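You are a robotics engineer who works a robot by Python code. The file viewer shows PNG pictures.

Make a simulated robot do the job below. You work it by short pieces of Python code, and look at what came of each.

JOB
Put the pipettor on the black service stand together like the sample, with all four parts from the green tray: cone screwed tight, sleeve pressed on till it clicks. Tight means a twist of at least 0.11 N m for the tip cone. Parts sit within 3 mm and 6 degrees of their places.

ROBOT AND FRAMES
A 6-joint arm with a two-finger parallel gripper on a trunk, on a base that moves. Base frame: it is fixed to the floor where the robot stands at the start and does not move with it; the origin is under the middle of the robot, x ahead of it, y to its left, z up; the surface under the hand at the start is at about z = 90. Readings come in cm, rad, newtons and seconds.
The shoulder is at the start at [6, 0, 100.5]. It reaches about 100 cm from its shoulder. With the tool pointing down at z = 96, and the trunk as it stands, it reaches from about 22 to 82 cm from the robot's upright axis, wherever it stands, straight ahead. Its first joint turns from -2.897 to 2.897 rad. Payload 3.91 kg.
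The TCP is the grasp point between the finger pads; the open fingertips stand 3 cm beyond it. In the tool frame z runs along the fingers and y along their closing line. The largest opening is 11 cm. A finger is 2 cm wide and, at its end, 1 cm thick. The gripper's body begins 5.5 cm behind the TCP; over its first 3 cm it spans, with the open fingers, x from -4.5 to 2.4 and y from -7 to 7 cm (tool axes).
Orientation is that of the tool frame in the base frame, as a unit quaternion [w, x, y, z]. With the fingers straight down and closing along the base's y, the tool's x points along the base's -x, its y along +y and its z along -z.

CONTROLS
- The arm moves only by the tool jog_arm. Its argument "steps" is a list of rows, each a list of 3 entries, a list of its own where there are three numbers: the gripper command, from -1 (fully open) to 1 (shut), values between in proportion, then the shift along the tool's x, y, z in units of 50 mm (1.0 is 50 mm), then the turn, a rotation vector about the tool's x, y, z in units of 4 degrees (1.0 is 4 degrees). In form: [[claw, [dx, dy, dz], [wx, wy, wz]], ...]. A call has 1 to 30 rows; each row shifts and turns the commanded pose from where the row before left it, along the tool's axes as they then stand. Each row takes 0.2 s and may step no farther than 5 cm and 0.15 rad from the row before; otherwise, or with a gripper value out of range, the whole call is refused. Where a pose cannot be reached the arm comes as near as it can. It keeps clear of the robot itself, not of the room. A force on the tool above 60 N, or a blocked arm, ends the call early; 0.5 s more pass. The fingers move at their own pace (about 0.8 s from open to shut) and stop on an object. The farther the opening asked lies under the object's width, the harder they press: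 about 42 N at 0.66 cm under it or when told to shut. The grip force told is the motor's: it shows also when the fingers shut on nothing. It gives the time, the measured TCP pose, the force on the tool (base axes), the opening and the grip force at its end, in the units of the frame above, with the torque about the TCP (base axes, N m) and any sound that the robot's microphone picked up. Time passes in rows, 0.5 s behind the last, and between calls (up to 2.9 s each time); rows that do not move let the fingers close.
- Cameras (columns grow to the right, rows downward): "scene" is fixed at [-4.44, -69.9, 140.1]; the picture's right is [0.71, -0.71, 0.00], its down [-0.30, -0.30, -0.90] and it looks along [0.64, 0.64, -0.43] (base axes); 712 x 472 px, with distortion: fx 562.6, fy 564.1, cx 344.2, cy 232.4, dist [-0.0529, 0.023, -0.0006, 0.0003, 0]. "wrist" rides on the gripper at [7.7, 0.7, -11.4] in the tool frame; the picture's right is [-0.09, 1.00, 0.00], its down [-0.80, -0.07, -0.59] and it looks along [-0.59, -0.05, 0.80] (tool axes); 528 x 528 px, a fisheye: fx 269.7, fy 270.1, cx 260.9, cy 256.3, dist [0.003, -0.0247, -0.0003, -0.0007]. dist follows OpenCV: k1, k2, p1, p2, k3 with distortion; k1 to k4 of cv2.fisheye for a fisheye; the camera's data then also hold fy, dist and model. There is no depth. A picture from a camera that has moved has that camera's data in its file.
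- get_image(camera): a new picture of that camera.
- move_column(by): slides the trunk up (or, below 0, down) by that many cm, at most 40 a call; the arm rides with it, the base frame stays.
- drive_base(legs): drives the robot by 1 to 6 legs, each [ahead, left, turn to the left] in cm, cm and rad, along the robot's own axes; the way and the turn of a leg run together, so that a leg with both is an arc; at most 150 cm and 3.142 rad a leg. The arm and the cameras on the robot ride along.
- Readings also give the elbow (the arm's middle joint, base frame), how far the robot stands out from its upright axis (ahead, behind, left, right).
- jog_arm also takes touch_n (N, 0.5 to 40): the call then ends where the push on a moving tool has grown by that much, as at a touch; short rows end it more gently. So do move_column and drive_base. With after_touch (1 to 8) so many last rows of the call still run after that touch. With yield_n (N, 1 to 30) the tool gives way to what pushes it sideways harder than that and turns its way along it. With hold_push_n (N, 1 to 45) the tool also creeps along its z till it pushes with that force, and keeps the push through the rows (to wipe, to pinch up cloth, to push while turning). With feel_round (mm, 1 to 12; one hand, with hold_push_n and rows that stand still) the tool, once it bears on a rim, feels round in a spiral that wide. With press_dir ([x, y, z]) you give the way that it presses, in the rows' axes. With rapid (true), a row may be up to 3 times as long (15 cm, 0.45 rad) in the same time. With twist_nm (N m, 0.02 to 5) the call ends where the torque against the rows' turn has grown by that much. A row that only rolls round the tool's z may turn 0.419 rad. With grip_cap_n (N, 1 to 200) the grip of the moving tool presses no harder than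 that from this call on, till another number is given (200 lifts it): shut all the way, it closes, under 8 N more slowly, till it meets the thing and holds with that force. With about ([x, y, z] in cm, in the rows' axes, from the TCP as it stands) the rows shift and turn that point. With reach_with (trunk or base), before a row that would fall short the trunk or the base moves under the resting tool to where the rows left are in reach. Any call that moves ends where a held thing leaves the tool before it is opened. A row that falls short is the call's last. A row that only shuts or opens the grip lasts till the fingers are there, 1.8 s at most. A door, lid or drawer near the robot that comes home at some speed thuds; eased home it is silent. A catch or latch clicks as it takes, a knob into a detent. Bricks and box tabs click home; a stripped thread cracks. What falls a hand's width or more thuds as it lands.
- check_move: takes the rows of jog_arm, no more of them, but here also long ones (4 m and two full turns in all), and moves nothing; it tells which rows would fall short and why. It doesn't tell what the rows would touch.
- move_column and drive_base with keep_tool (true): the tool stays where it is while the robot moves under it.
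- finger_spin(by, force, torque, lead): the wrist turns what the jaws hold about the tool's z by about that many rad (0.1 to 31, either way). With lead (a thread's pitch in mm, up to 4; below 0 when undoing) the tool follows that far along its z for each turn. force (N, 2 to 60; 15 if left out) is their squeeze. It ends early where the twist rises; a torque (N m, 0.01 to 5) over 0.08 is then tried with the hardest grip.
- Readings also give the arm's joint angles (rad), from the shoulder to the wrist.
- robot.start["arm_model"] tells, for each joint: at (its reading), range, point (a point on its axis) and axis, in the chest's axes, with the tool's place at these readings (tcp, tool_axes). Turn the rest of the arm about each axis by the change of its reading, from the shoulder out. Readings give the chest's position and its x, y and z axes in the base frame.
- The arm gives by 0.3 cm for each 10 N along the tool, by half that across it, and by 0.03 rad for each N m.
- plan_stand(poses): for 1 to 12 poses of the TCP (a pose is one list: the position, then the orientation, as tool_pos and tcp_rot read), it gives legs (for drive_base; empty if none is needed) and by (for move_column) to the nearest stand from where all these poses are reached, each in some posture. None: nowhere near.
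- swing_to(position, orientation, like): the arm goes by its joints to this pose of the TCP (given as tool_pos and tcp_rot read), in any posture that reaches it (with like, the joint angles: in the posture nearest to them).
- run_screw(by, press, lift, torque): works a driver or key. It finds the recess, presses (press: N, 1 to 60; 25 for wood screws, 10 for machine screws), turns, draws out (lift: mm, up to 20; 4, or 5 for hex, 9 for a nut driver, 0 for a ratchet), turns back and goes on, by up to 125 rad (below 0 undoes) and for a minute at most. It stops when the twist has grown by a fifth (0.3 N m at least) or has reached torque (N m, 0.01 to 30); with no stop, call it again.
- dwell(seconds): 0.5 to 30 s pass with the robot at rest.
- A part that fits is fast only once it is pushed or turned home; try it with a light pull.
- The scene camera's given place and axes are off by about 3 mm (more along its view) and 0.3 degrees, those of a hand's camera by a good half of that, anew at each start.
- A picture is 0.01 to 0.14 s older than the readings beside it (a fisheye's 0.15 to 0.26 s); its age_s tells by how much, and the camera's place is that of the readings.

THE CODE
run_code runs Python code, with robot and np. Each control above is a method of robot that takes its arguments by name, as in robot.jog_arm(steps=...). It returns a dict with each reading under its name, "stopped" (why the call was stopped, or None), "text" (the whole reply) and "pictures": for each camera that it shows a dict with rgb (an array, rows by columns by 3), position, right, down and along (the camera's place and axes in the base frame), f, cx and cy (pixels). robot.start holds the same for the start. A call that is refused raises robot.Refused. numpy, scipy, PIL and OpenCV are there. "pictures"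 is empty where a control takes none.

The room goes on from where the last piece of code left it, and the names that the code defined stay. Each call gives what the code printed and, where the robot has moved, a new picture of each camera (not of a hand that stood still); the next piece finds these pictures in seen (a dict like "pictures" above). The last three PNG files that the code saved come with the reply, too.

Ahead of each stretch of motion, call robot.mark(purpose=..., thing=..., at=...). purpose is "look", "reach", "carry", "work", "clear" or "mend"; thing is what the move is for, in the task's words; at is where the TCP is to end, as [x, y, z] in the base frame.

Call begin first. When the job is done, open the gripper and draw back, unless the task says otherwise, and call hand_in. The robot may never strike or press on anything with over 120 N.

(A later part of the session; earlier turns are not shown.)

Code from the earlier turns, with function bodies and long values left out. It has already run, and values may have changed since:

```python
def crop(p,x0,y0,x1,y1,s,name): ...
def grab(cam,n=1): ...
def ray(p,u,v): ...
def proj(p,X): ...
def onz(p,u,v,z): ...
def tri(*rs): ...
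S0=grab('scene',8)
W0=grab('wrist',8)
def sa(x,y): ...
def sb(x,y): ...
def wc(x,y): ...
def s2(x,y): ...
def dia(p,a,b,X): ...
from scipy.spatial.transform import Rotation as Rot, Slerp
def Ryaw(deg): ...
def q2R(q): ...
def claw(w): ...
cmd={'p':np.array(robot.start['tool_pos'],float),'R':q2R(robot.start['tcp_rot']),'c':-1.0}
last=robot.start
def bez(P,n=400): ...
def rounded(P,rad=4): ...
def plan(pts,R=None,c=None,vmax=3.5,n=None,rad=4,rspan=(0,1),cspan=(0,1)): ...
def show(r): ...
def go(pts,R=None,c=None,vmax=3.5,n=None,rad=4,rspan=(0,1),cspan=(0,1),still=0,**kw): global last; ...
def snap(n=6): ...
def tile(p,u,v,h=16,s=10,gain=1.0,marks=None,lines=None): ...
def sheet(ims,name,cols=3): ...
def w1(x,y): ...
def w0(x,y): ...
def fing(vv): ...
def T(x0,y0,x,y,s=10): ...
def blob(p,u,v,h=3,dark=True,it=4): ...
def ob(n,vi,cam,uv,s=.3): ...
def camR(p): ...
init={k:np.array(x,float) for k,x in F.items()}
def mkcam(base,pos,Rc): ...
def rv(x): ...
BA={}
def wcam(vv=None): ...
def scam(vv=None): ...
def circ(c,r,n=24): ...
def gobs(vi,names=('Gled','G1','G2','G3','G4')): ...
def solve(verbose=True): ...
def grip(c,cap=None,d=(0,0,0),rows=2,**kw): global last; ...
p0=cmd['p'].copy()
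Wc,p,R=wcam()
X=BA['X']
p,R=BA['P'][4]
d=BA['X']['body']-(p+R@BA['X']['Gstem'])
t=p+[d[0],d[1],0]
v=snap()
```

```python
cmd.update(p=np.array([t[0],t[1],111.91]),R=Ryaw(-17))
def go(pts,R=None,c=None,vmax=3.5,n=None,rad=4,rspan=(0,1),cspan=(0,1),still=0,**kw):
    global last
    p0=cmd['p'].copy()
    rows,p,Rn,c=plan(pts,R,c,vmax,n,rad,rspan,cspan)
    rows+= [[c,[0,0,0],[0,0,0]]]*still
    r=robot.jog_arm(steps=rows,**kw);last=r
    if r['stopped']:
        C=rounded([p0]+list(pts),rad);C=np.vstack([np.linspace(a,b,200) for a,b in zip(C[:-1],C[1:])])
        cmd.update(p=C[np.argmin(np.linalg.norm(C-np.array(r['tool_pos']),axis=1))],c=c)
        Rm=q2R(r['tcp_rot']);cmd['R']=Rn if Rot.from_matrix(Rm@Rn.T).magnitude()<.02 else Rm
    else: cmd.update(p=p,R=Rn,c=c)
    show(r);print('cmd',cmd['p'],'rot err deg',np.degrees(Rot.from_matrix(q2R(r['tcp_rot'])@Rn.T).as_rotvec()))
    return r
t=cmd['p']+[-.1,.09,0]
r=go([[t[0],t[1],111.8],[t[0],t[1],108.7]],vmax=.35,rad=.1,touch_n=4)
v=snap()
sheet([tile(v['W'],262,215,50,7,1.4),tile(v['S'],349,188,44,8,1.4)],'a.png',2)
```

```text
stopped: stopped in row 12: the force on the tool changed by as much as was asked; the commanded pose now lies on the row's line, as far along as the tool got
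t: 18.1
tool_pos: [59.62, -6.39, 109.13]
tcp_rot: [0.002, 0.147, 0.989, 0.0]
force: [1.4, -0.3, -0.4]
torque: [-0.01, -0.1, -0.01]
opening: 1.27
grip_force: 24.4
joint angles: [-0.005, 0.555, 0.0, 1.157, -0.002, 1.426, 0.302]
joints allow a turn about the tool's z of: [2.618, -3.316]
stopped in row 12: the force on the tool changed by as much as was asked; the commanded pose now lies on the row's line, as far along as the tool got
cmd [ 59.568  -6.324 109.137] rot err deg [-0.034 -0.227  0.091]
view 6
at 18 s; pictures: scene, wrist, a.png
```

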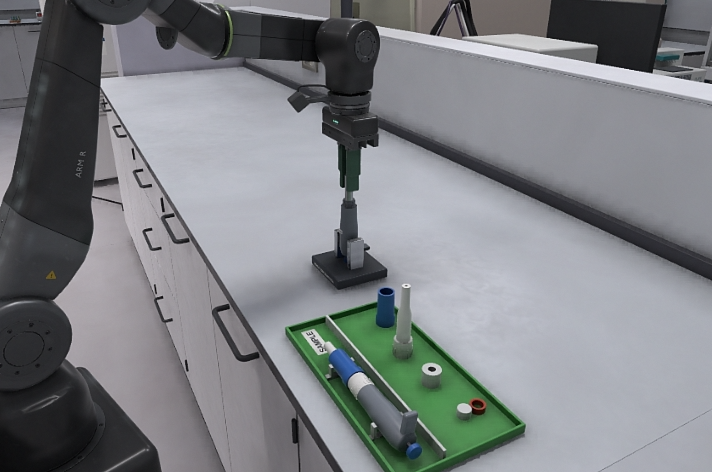

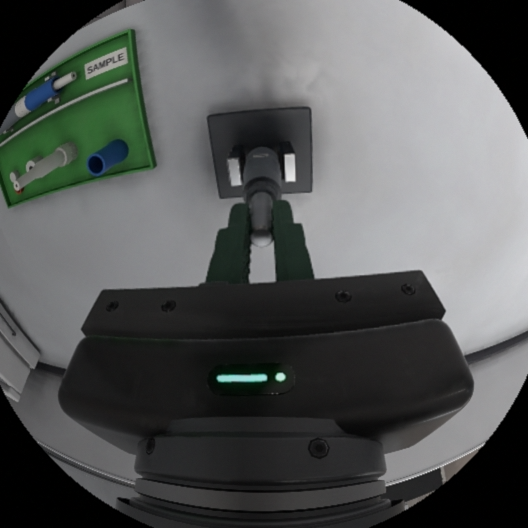

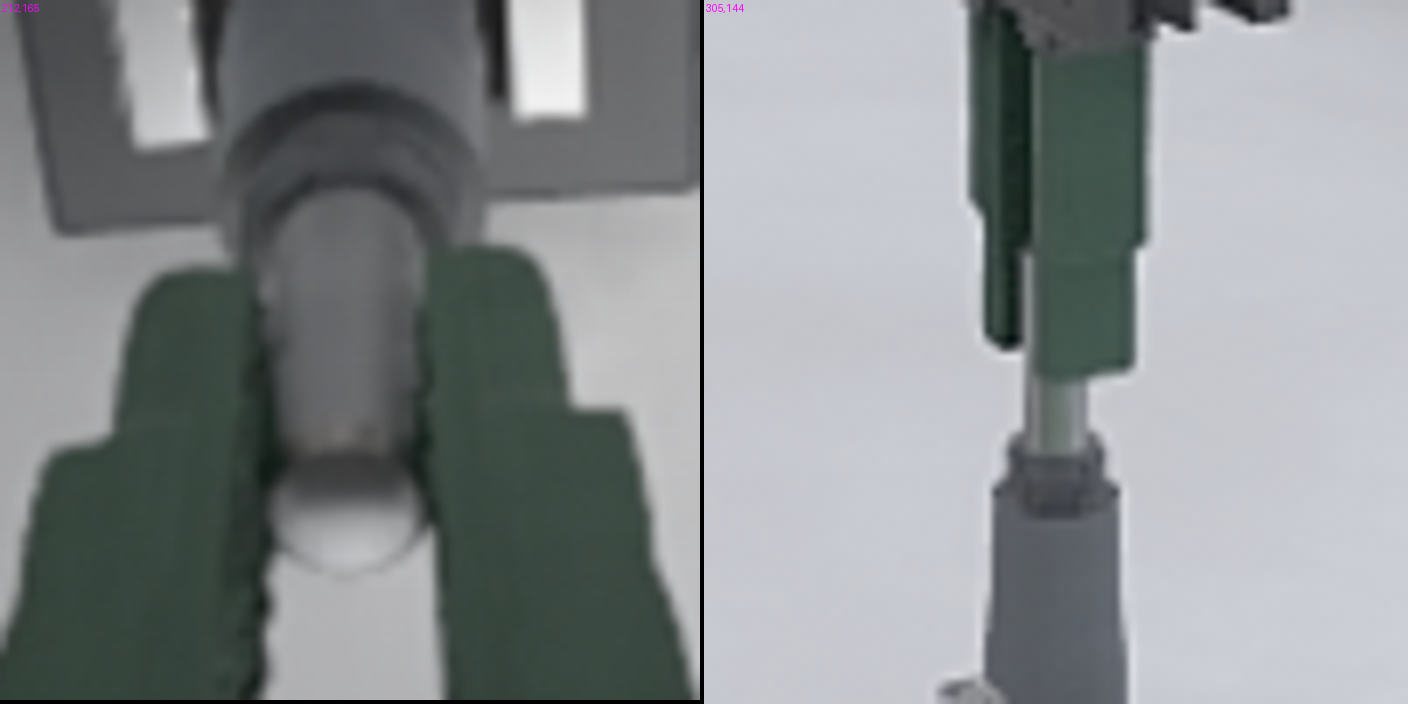

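```python
robot.mark(purpose='clear',thing='piston',at=[59.57,-6.32,113])
r=grip(claw(3.6),rows=1)
p0=cmd['p'].copy();X=BA['X']
robot.mark(purpose='reach',thing='red seal ring',at=[45.42,-43.03,96])
r=go([[p0[0],p0[1],117],[45.42,-43.03,109],[45.42,-43.03,96]],vmax=3.2,rad=4.5)
v=snap()
Wc,p,R=wcam();print(p,R[:,2])
sheet([tile(v['W'],262,200,44,8,1.4,proj(Wc,np.vstack([circ(X['ring'],1.0),circ(X['white'],.9)]))),tile(v['S'],478,395,44,8,1.4)],'a.png',2)
sheet([tile(v['S'],349,195,30,12,1.2)],'b.png',1)
```

```text
stopped: None
t: 18.9
tool_pos: [59.58, -6.4, 109.15]
tcp_rot: [0.002, 0.147, 0.989, 0.0]
force: [0.5, -0.7, -0.4]
mean force: [0.65, 0.19, -0.38]
torque: [0.0, -0.01, 0.01]
opening: 3.54
grip_force: 0.1
joint angles: [-0.005, 0.555, 0.0, 1.157, -0.002, 1.428, 0.302]
joints allow a turn about the tool's z of: [2.618, -3.316]
stopped: None
t: 24.2
tool_pos: [45.36, -43.01, 95.9]
tcp_rot: [0.002, 0.147, 0.989, 0.0]
force: [-0.1, -0.7, 0.1]
torque: [-0.01, 0.02, 0.01]
opening: 3.54
grip_force: 0.0
joint angles: [0.717, 0.77, 0.0, 1.19, 0.002, 1.178, -0.421]
joints allow a turn about the tool's z of: [3.316, -2.443]
cmd [ 45.42 -43.03  96.  ] rot err deg [-0.034 -0.227  0.091]
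view 7
[ 45.389 -43.058  96.   ] [ 0.003 -0.    -1.   ]
at 24 s; pictures: scene, wrist, a.png, b.png
```

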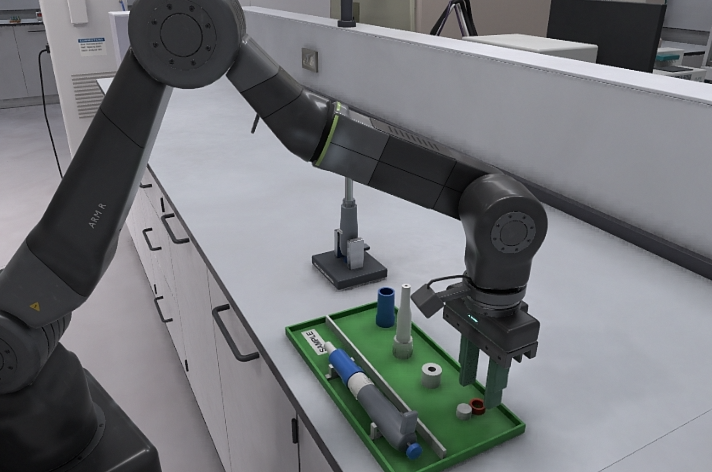

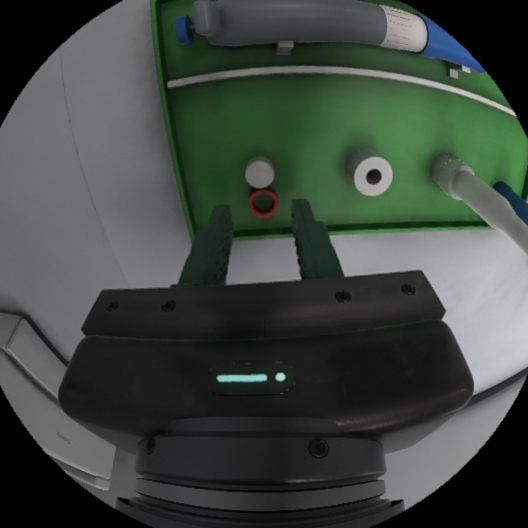

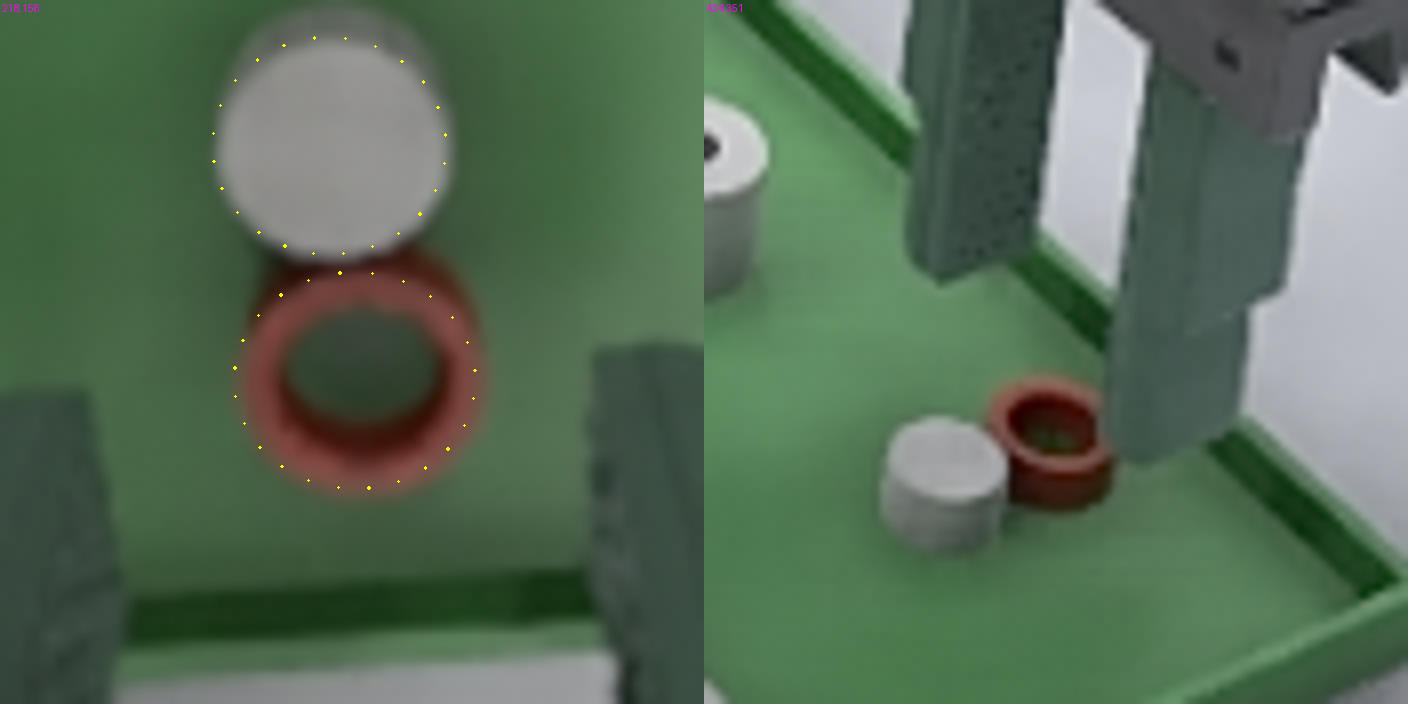

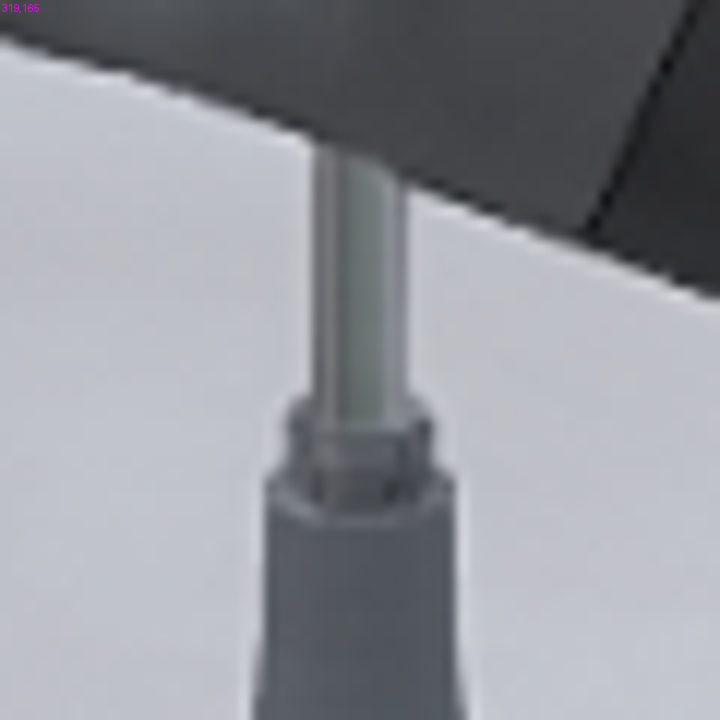

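```python
ob('ring',7,'W',T(218,156,362,384,8));ob('white',7,'W',T(218,156,334,149,8));ob('F++',7,'S',T(434,351,238,286,8),.6)
gobs(7);solve()
p,R=BA['P'][7];X=BA['X'];d=X['ring']-p;print(d)
assert np.linalg.norm(d[:2])<.3
# ring top should end 2.33 beyond the TCP (0.68 cm of it between the fingertips)
t=cmd['p']+[d[0],d[1],d[2]+2.35];print(t)
robot.mark(purpose='reach',thing='red seal ring',at=t.tolist())
r=go([t+[0,0,1.2],t],vmax=.5,rad=.5,c=claw(3.0),touch_n=4)
v=snap()
Wc,p,R=wcam();print(p,R[:,2])
sheet([tile(v['W'],262,215,44,8,1.4,proj(Wc,np.vstack([circ(p+R@[0,0,2.35],1.0)]))),tile(v['S'],478,395,44,8,1.4)],'a.png',2)
```

```text
G1 [-0.53 -0.28]
G2 [-0.12 -0.05]
G3 [-0.02  0.16]
G4 [-0.22 -0.03]
cost 35.28261879653576 scene [ 0.312  0.318 -0.013] [0.038 0.015 0.305] mount [  7.703   0.712 -11.529] [ 0.15  -0.135 -0.053] [0.043 0.034 0.061] fg [0.951 0.07  3.008]
Gstem [ 0.129 -0.012  7.848] [0.067 0.047 0.106]
body [ 59.54   -6.391 104.172] [0.062 0.05  0.081]
cone [ 47.532 -29.061 101.593] [0.045 0.037 0.071]
piston [ 45.456 -35.751  97.803] [0.055 0.04  0.097]
ring [ 45.433 -43.01   91.245] [0.051 0.045 0.088]
sleeve [ 51.595 -22.218  96.015] [0.049 0.042 0.071]
trayc [ 38.967 -13.275  91.286] [0.076 0.075 0.115]
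trayc2 [ 46.377 -49.108  91.35 ] [0.094 0.079 0.13 ]
white [ 43.333 -42.391  91.539] [0.048 0.043 0.087]
pose 5 [ 59.733  -6.377 111.926] zaxis [-0.004  0.003 -1.   ]
pose 6 [ 59.586  -6.395 109.141] zaxis [ 0.004 -0.001 -1.   ]
pose 7 [ 45.365 -43.068  96.021] zaxis [ 0.003 -0.001 -1.   ]
big: []
[ 0.068  0.059 -4.776]
[ 45.488 -42.971  93.574]
stopped: None
t: 26.2
tool_pos: [45.5, -43.05, 93.6]
tcp_rot: [0.001, 0.148, 0.989, 0.001]
force: [0.0, -0.1, -1.1]
torque: [0.02, 0.01, -0.02]
opening: 2.95
grip_force: 0.0
joint angles: [0.716, 0.801, 0.0, 1.21, 0.002, 1.131, -0.421]
joints allow a turn about the tool's z of: [3.316, -2.443]
cmd [ 45.488 -42.971  93.574] rot err deg [ 0.096 -0.13  -0.022]
view 8
[ 45.511 -43.066  93.563] [ 0.001  0.002 -1.   ]
at 26 s; pictures: scene, wrist, a.png
```

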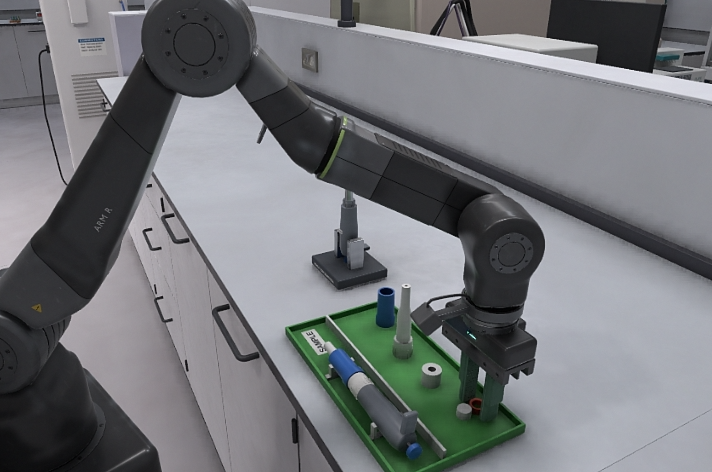

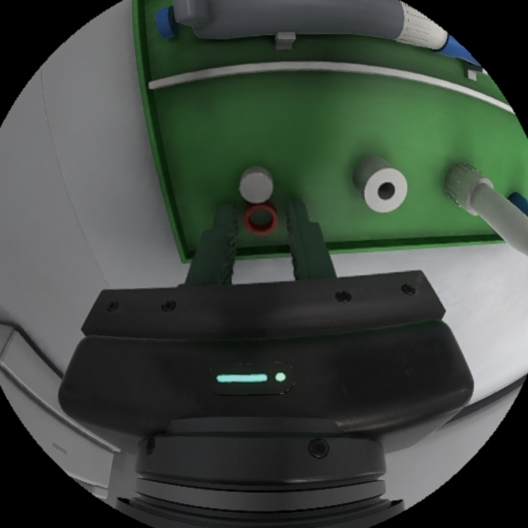

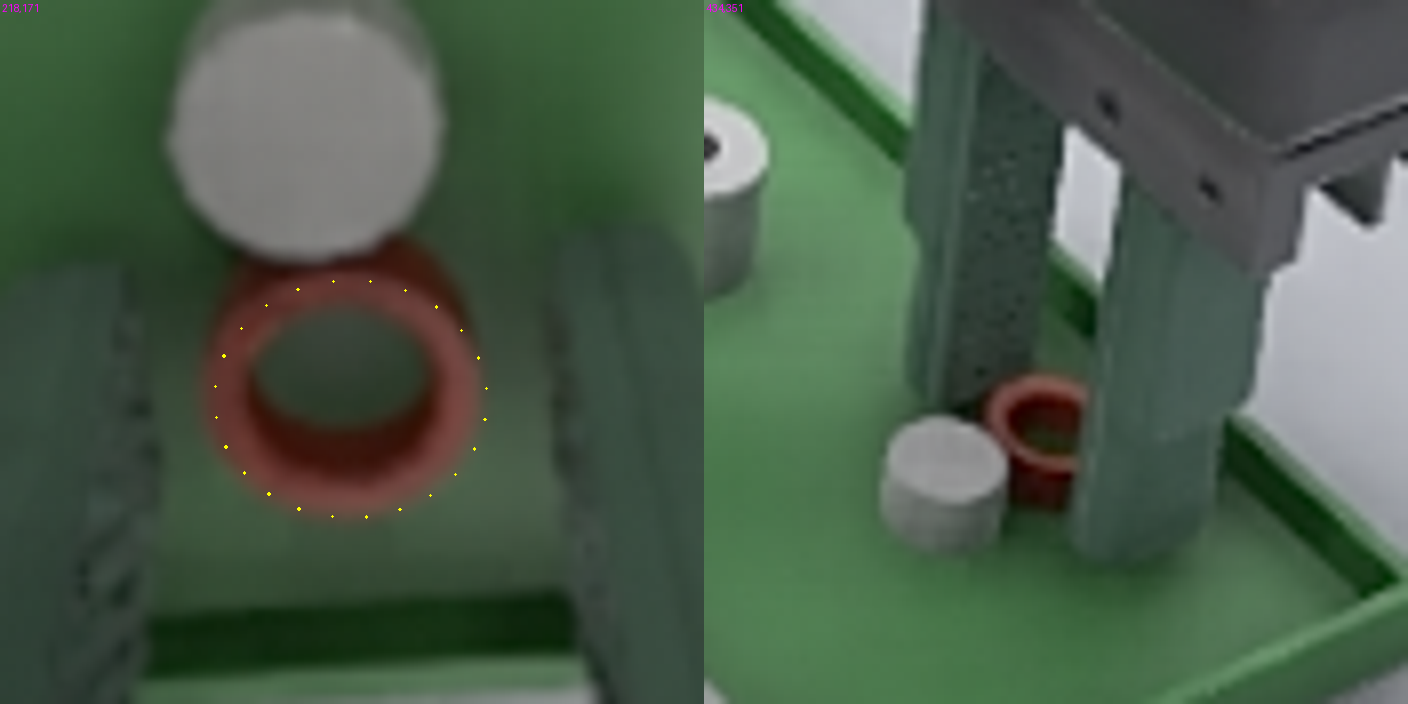

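```python
ob('ring',8,'W',T(218,171,343,394,8));ob('white',8,'W',T(218,171,305,137,8),.4);gobs(8)
r=grip(1.0,cap=15,rows=3)
v=snap()
Wc,p,R=wcam()
sheet([tile(v['W'],262,215,44,8,1.4,proj(Wc,np.vstack([circ(p+R@[0,0,2.35],1.0)]))),tile(v['S'],478,395,44,8,1.4)],'a.png',2)
```

```text
G1 [-0.47 -0.67]
G2 [-0.44 -0.8 ]
G3 [-0.48 -0.7 ]
G4 [-0.3  -0.83]
stopped: None
t: 28.0
tool_pos: [45.54, -43.09, 93.6]
tcp_rot: [0.001, 0.148, 0.989, 0.001]
force: [0.3, -0.6, 1.0]
mean force: [-0.01, 0.04, -0.1]
torque: [0.01, -0.01, 0.02]
opening: 1.91
grip_force: 12.5
joint angles: [0.716, 0.801, 0.0, 1.208, 0.002, 1.131, -0.421]
joints allow a turn about the tool's z of: [3.316, -2.443]
view 9
at 28 s; pictures: scene, wrist, a.png
```

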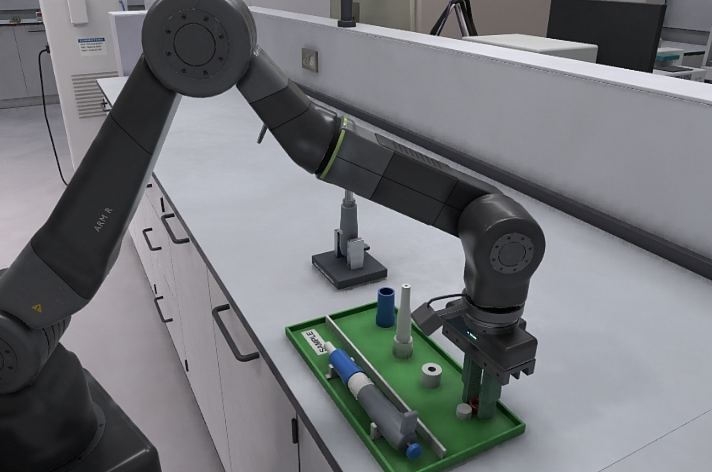

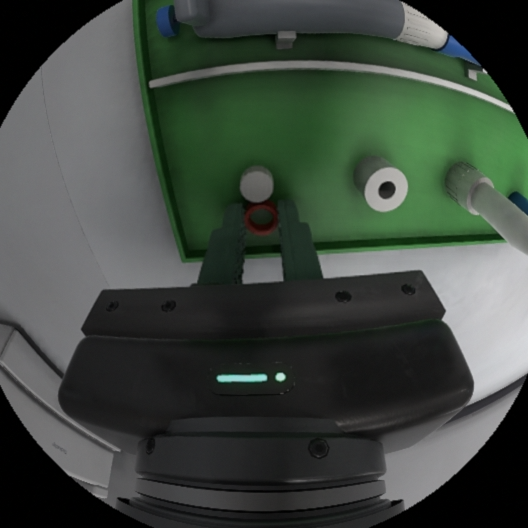

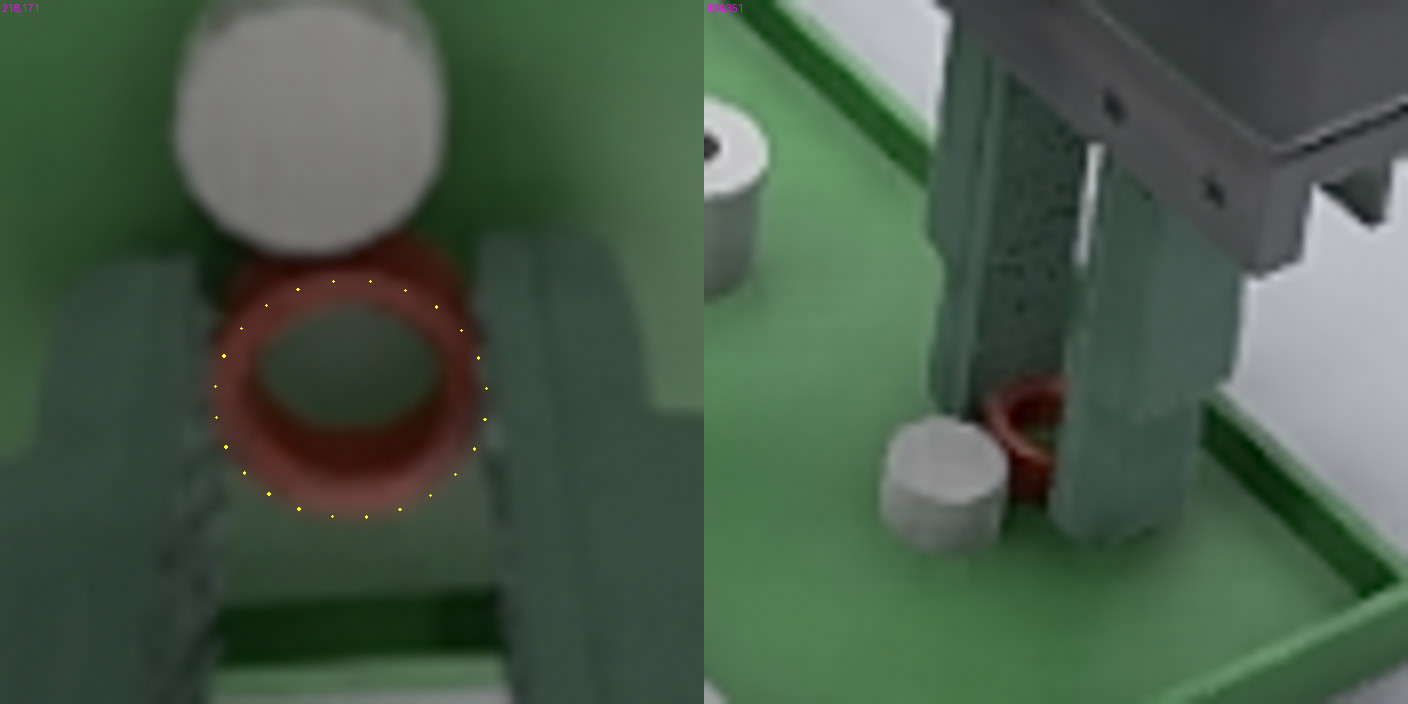

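```python
robot.mark(purpose='carry',thing='red seal ring',at=[59.58,-6.34,113.2])
p0=cmd['p'].copy()
r=go([[p0[0],p0[1],109],[59.58,-6.34,118],[59.58,-6.34,113.2]],vmax=3.2,rad=6)
v=snap()
Wc,p,R=wcam();print(p,R[:,2]);X=BA['X']
sheet([tile(v['W'],262,205,44,8,1.4,proj(Wc,np.vstack([circ(p+R@[0,0,2.35],1.0),circ(X['body'],1.1),circ(X['body']+[0,0,4.45],.65)]))),tile(v['S'],349,178,35,10,1.2)],'a.png',2)
sheet([tile(Wc,*proj(Wc,X[k])[0],16,10,1.3,proj(Wc,X[k])) for k in ('cone','sleeve','white')],'b.png',3)
```

```text
stopped: None
t: 33.0
tool_pos: [59.76, -6.26, 112.99]
tcp_rot: [0.0, 0.147, 0.989, -0.001]
force: [0.1, -0.9, 0.3]
torque: [-0.02, -0.01, 0.01]
opening: 1.91
grip_force: 12.4
joint angles: [-0.005, 0.536, 0.0, 1.075, -0.002, 1.531, 0.302]
joints allow a turn about the tool's z of: [2.618, -3.316]
cmd [ 59.58  -6.34 113.2 ] rot err deg [-0.113  0.017  0.091]
view 10
[ 59.684  -6.375 112.921] [-0.001 -0.002 -1.   ]
at 33 s; pictures: scene, wrist, a.png, b.png
```

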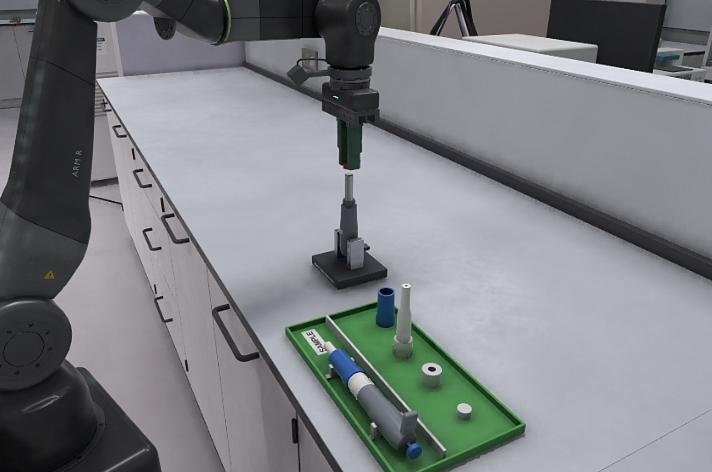

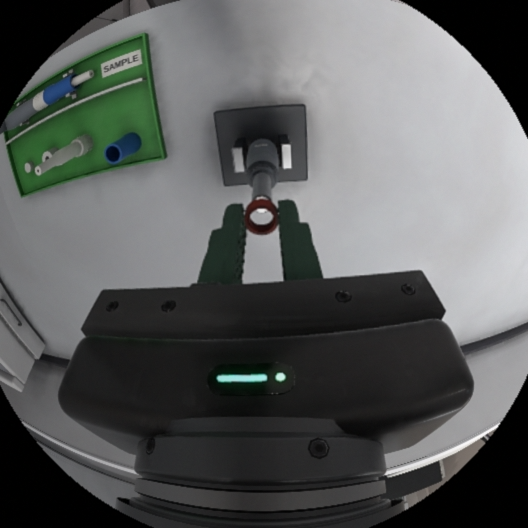

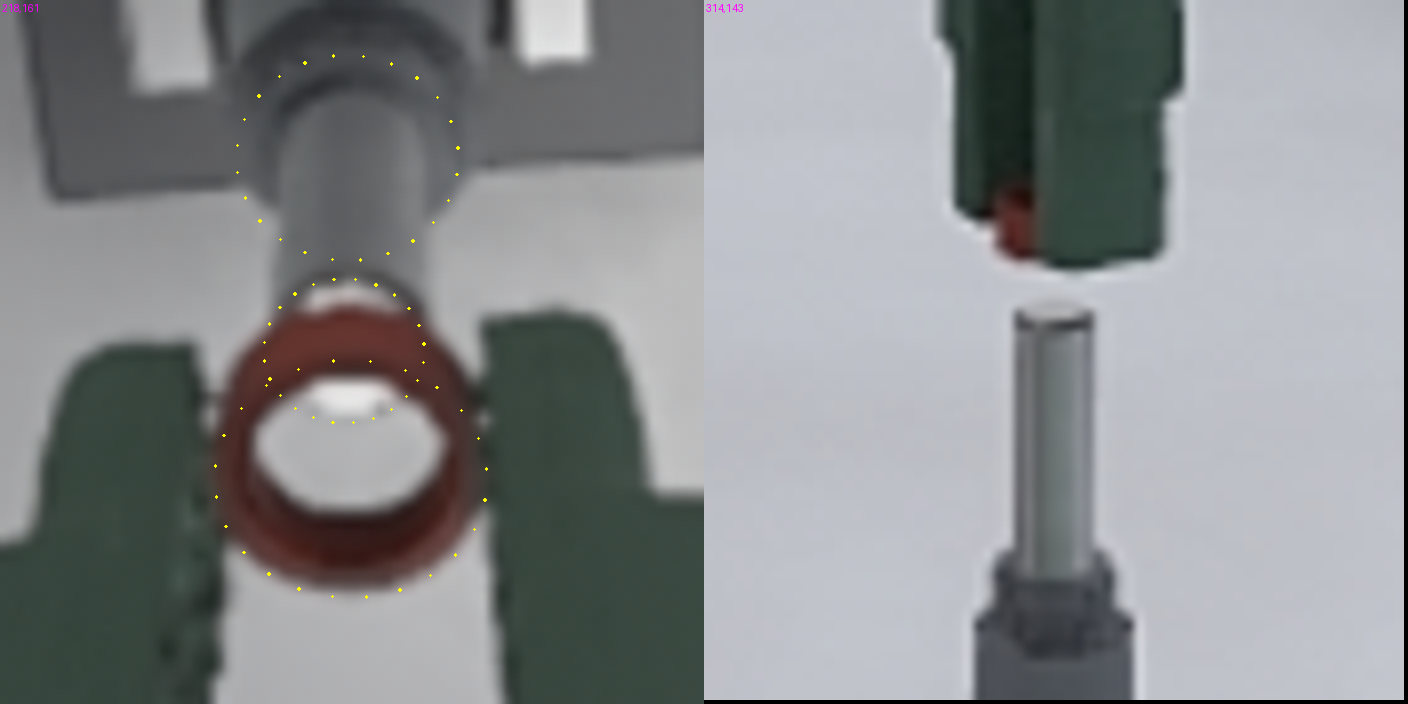

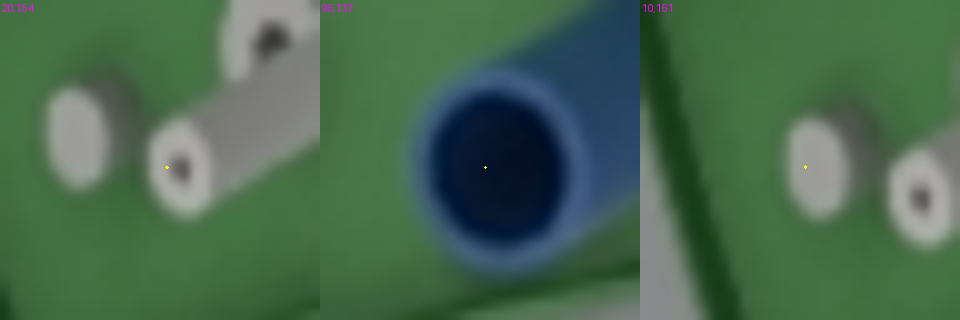

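```python
ob('ptop',10,'W',T(218,161,349,352,8),.4);ob('ptop',10,'S',T(314,143,351,313),.3);init['ptop']=BA['X']['body']+[0,0,4.45]
ob('cone',10,'W',T(20,154,180,169),.25);ob('sleeve',10,'W',T(96,137,179,168),.25);ob('white',10,'W',T(10,151,178,168),.3);ob('body',10,'W',T(218,161,353,155,8),.8)
gobs(10);solve()
def intool(uv,z):
    q=mkcam(W0,BA['pm'],BA['Rm']);return onz(q,*uv,z)
X=BA['X'];p8,R8=BA['P'][8];zt=(R8.T@(X['ring']-p8))[2]
g=intool(T(218,161,349,471,8),zt);print('ring in tool',g)
p,R=BA['P'][10];d=X['ptop']-(p+R@g);print(d, X['body']-(p+R@g))
```

```text
G1 [-0.35  0.03]
G2 [-0.73 -0.52]
G3 [-0.65 -0.45]
G4 [-0.61 -0.18]
cost 51.44043560123678 scene [0.24  0.323 0.083] [-0.005  0.047  0.26 ] mount [  7.707   0.733 -11.541] [ 0.214 -0.121 -0.033] [0.042 0.032 0.061] fg [0.952 0.073 3.013]
Gstem [ 0.124 -0.016  7.869] [0.068 0.047 0.106]
body [ 59.562  -6.383 104.143] [0.057 0.046 0.078]
cone [ 47.547 -29.064 101.579] [0.041 0.035 0.068]
piston [ 45.472 -35.762  97.778] [0.053 0.037 0.096]
ptop [ 59.484  -6.402 108.668] [0.06  0.051 0.086]
ring [ 45.444 -43.035  91.215] [0.046 0.039 0.084]
sleeve [ 51.637 -22.197  95.958] [0.045 0.039 0.069]
trayc [ 38.978 -13.262  91.246] [0.074 0.073 0.114]
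trayc2 [ 46.386 -49.146  91.322] [0.091 0.075 0.127]
white [ 43.346 -42.428  91.502] [0.043 0.038 0.083]
pose 8 [ 45.52  -43.007  93.584] zaxis [ 0.001  0.002 -1.   ]
pose 9 [ 45.551 -43.102  93.567] zaxis [ 0.002  0.002 -1.   ]
pose 10 [ 59.613  -6.416 112.981] zaxis [-0.001 -0.004 -1.   ]
big: [('sleeve', 10, 'W', [-0.55, 0.11])]
ring in tool [ 0.09  -0.003  2.369]
[-0.04  -0.001 -1.944] [ 0.038  0.018 -6.469]
at 33 s; pictures: none, as the robot has not moved
```

```python
cmd['p']=p.copy();t=p+[-.03,0.01,0]
robot.mark(purpose='carry',thing='red seal ring',at=[t[0],t[1],107.3])
r=go([[t[0],t[1],112.5],[t[0],t[1],106.9]],vmax=.35,rad=.2,touch_n=3.5)
v=snap()
sheet([tile(v['W'],262,215,50,7,1.4),tile(v['S'],349,188,35,10,1.2)],'a.png',2)
```

```text
stopped: stopped in row 8: the force on the tool changed by as much as was asked; the commanded pose now lies on the row's line, as far along as the tool got
t: 35.0
tool_pos: [59.74, -6.22, 111.69]
tcp_rot: [0.0, 0.147, 0.989, -0.001]
force: [-0.1, -0.7, -1.1]
torque: [0.01, 0.02, 0.01]
opening: 1.91
grip_force: 11.5
joint angles: [-0.005, 0.545, 0.0, 1.101, -0.002, 1.496, 0.302]
joints allow a turn about the tool's z of: [2.618, -3.316]
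stopped in row 8: the force on the tool changed by as much as was asked; the commanded pose now lies on the row's line, as far along as the tool got
cmd [ 59.583  -6.406 111.703] rot err deg [-0.113  0.017  0.091]
view 11
at 35 s; pictures: scene, wrist, a.png
```

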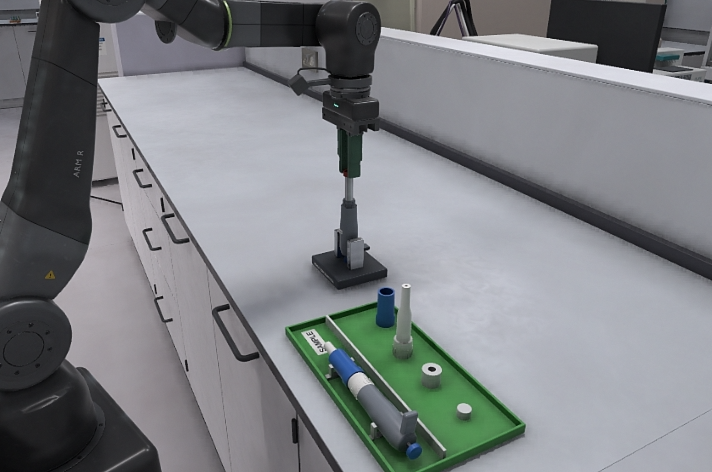

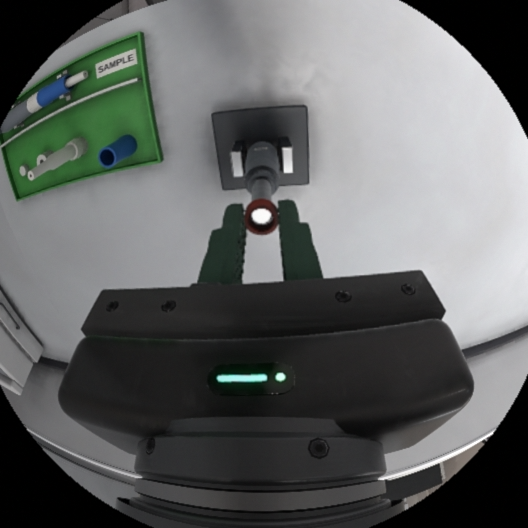

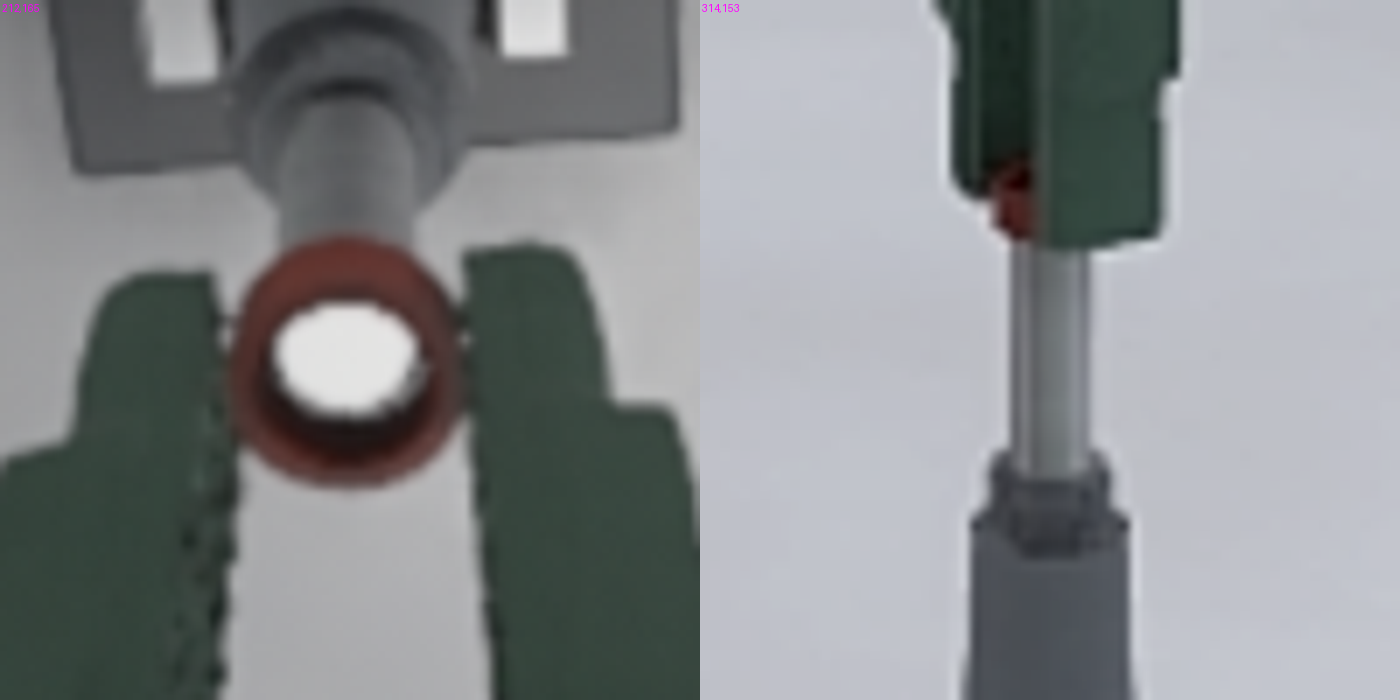

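```python
r=go([[t[0],t[1],106.9]],vmax=.35,touch_n=5)
v=snap()
sheet([tile(v['W'],262,215,50,7,1.4),tile(v['S'],349,188,35,10,1.2)],'a.png',2)
```

```text
stopped: stopped in row 16: the force on the tool changed by as much as was asked; the commanded pose now lies on the row's line, as far along as the tool got
t: 38.8
tool_pos: [59.69, -6.26, 107.44]
tcp_rot: [0.0, 0.147, 0.989, -0.002]
force: [0.2, -0.4, 0.4]
torque: [0.02, 0.05, -0.01]
opening: 1.91
grip_force: 12.3
joint angles: [-0.007, 0.571, 0.0, 1.183, -0.002, 1.388, 0.304]
joints allow a turn about the tool's z of: [2.618, -3.316]
stopped in row 16: the force on the tool changed by as much as was asked; the commanded pose now lies on the row's line, as far along as the tool got
cmd [ 59.583  -6.406 107.431] rot err deg [-0.227  0.034  0.091]
view 12
at 39 s; pictures: scene, wrist, a.png
```

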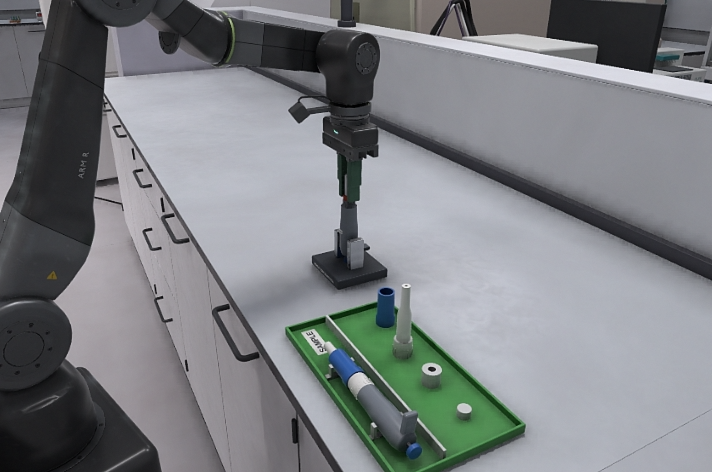

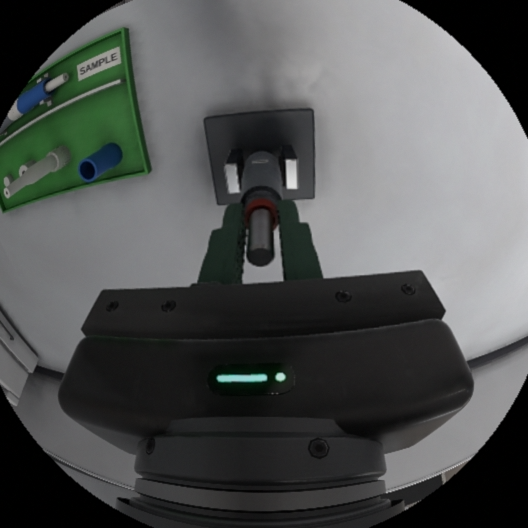

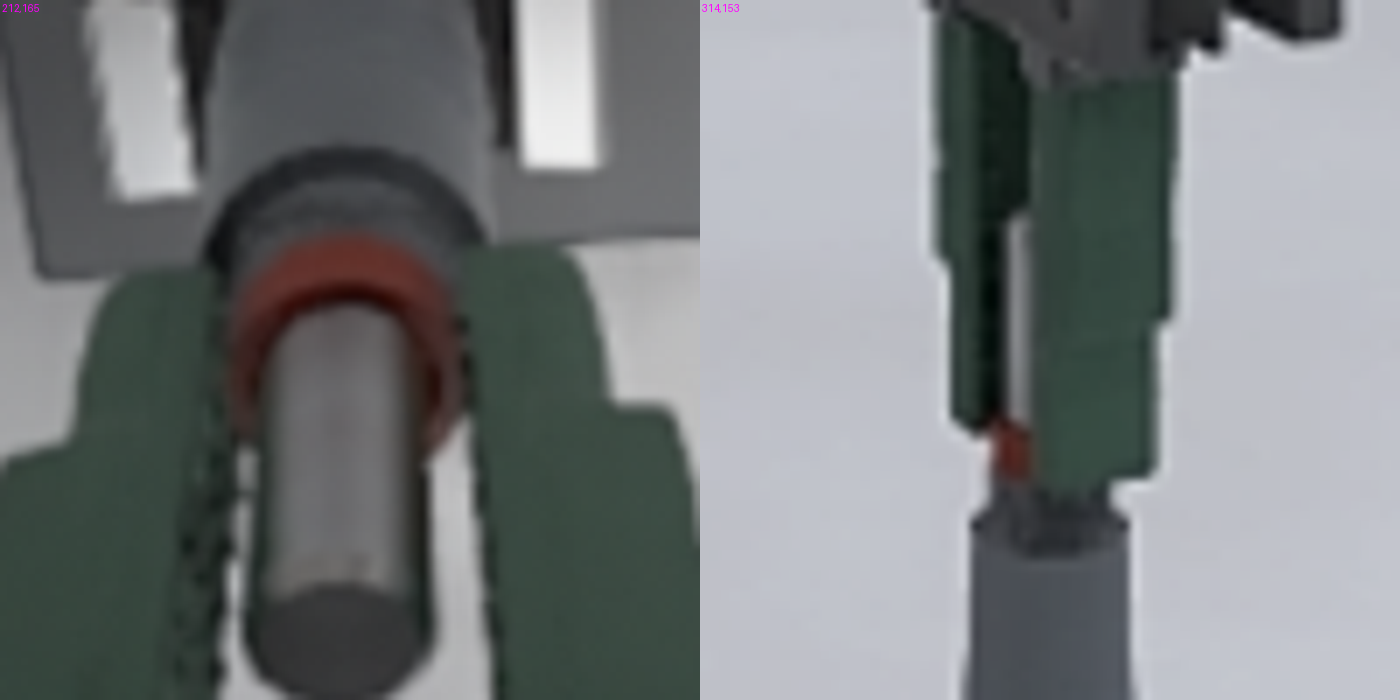

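```python
Wc,p,R=wcam();print(p)
robot.mark(purpose='clear',thing='red seal ring',at=[59.6,-6.38,113])
r=grip(claw(3.4),rows=1)
cmd['p']=np.array([59.62,-6.36,107.42])
p0=cmd['p'].copy();X=BA['X']
robot.mark(purpose='reach',thing='tip cone',at=[47.55,-29.06,102])
r=go([[p0[0],p0[1],117],[47.55,-29.06,111],[47.55,-29.06,102]],vmax=3.0,rad=4.5)
v=snap()
Wc,p,R=wcam();print(p,R[:,2])
sheet([tile(v['W'],262,205,60,6,1.2,proj(Wc,np.vstack([circ(X['cone'],.58),circ([X['cone'][0],X['cone'][1],90.4],1.42)]))),tile(v['S'],405,320,45,8,1.2)],'a.png',2)
sheet([tile(v['S'],349,195,30,12,1.2)]+[tile(Wc,*proj(Wc,X[k])[0],20,10,1.3,proj(Wc,X[k])) for k in ('sleeve','white')],'b.png',2)
```

```text
[ 59.654  -6.251 107.397]
stopped: None
t: 39.5
tool_pos: [59.66, -6.31, 107.4]
tcp_rot: [-0.001, 0.147, 0.989, -0.002]
force: [0.1, -0.6, 0.0]
mean force: [-0.08, -0.03, 0.12]
torque: [-0.03, 0.0, 0.03]
opening: 3.44
grip_force: 0.0
joint angles: [-0.005, 0.571, 0.0, 1.185, -0.002, 1.388, 0.302]
joints allow a turn about the tool's z of: [2.618, -3.316]
stopped: None
t: 43.5
tool_pos: [47.7, -29.07, 102.01]
tcp_rot: [0.0, 0.147, 0.989, -0.001]
force: [-0.6, 0.8, 0.3]
torque: [0.02, -0.03, -0.01]
opening: 3.44
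grip_force: 0.0
joint angles: [0.48, 0.55, 0.0, 1.379, -0.003, 1.213, -0.182]
joints allow a turn about the tool's z of: [3.142, -2.793]
cmd [ 47.55 -29.06 102.  ] rot err deg [-0.113  0.017  0.091]
view 13
[ 47.664 -29.058 102.024] [-0.001 -0.001 -1.   ]
at 44 s; pictures: scene, wrist, a.png, b.png
```

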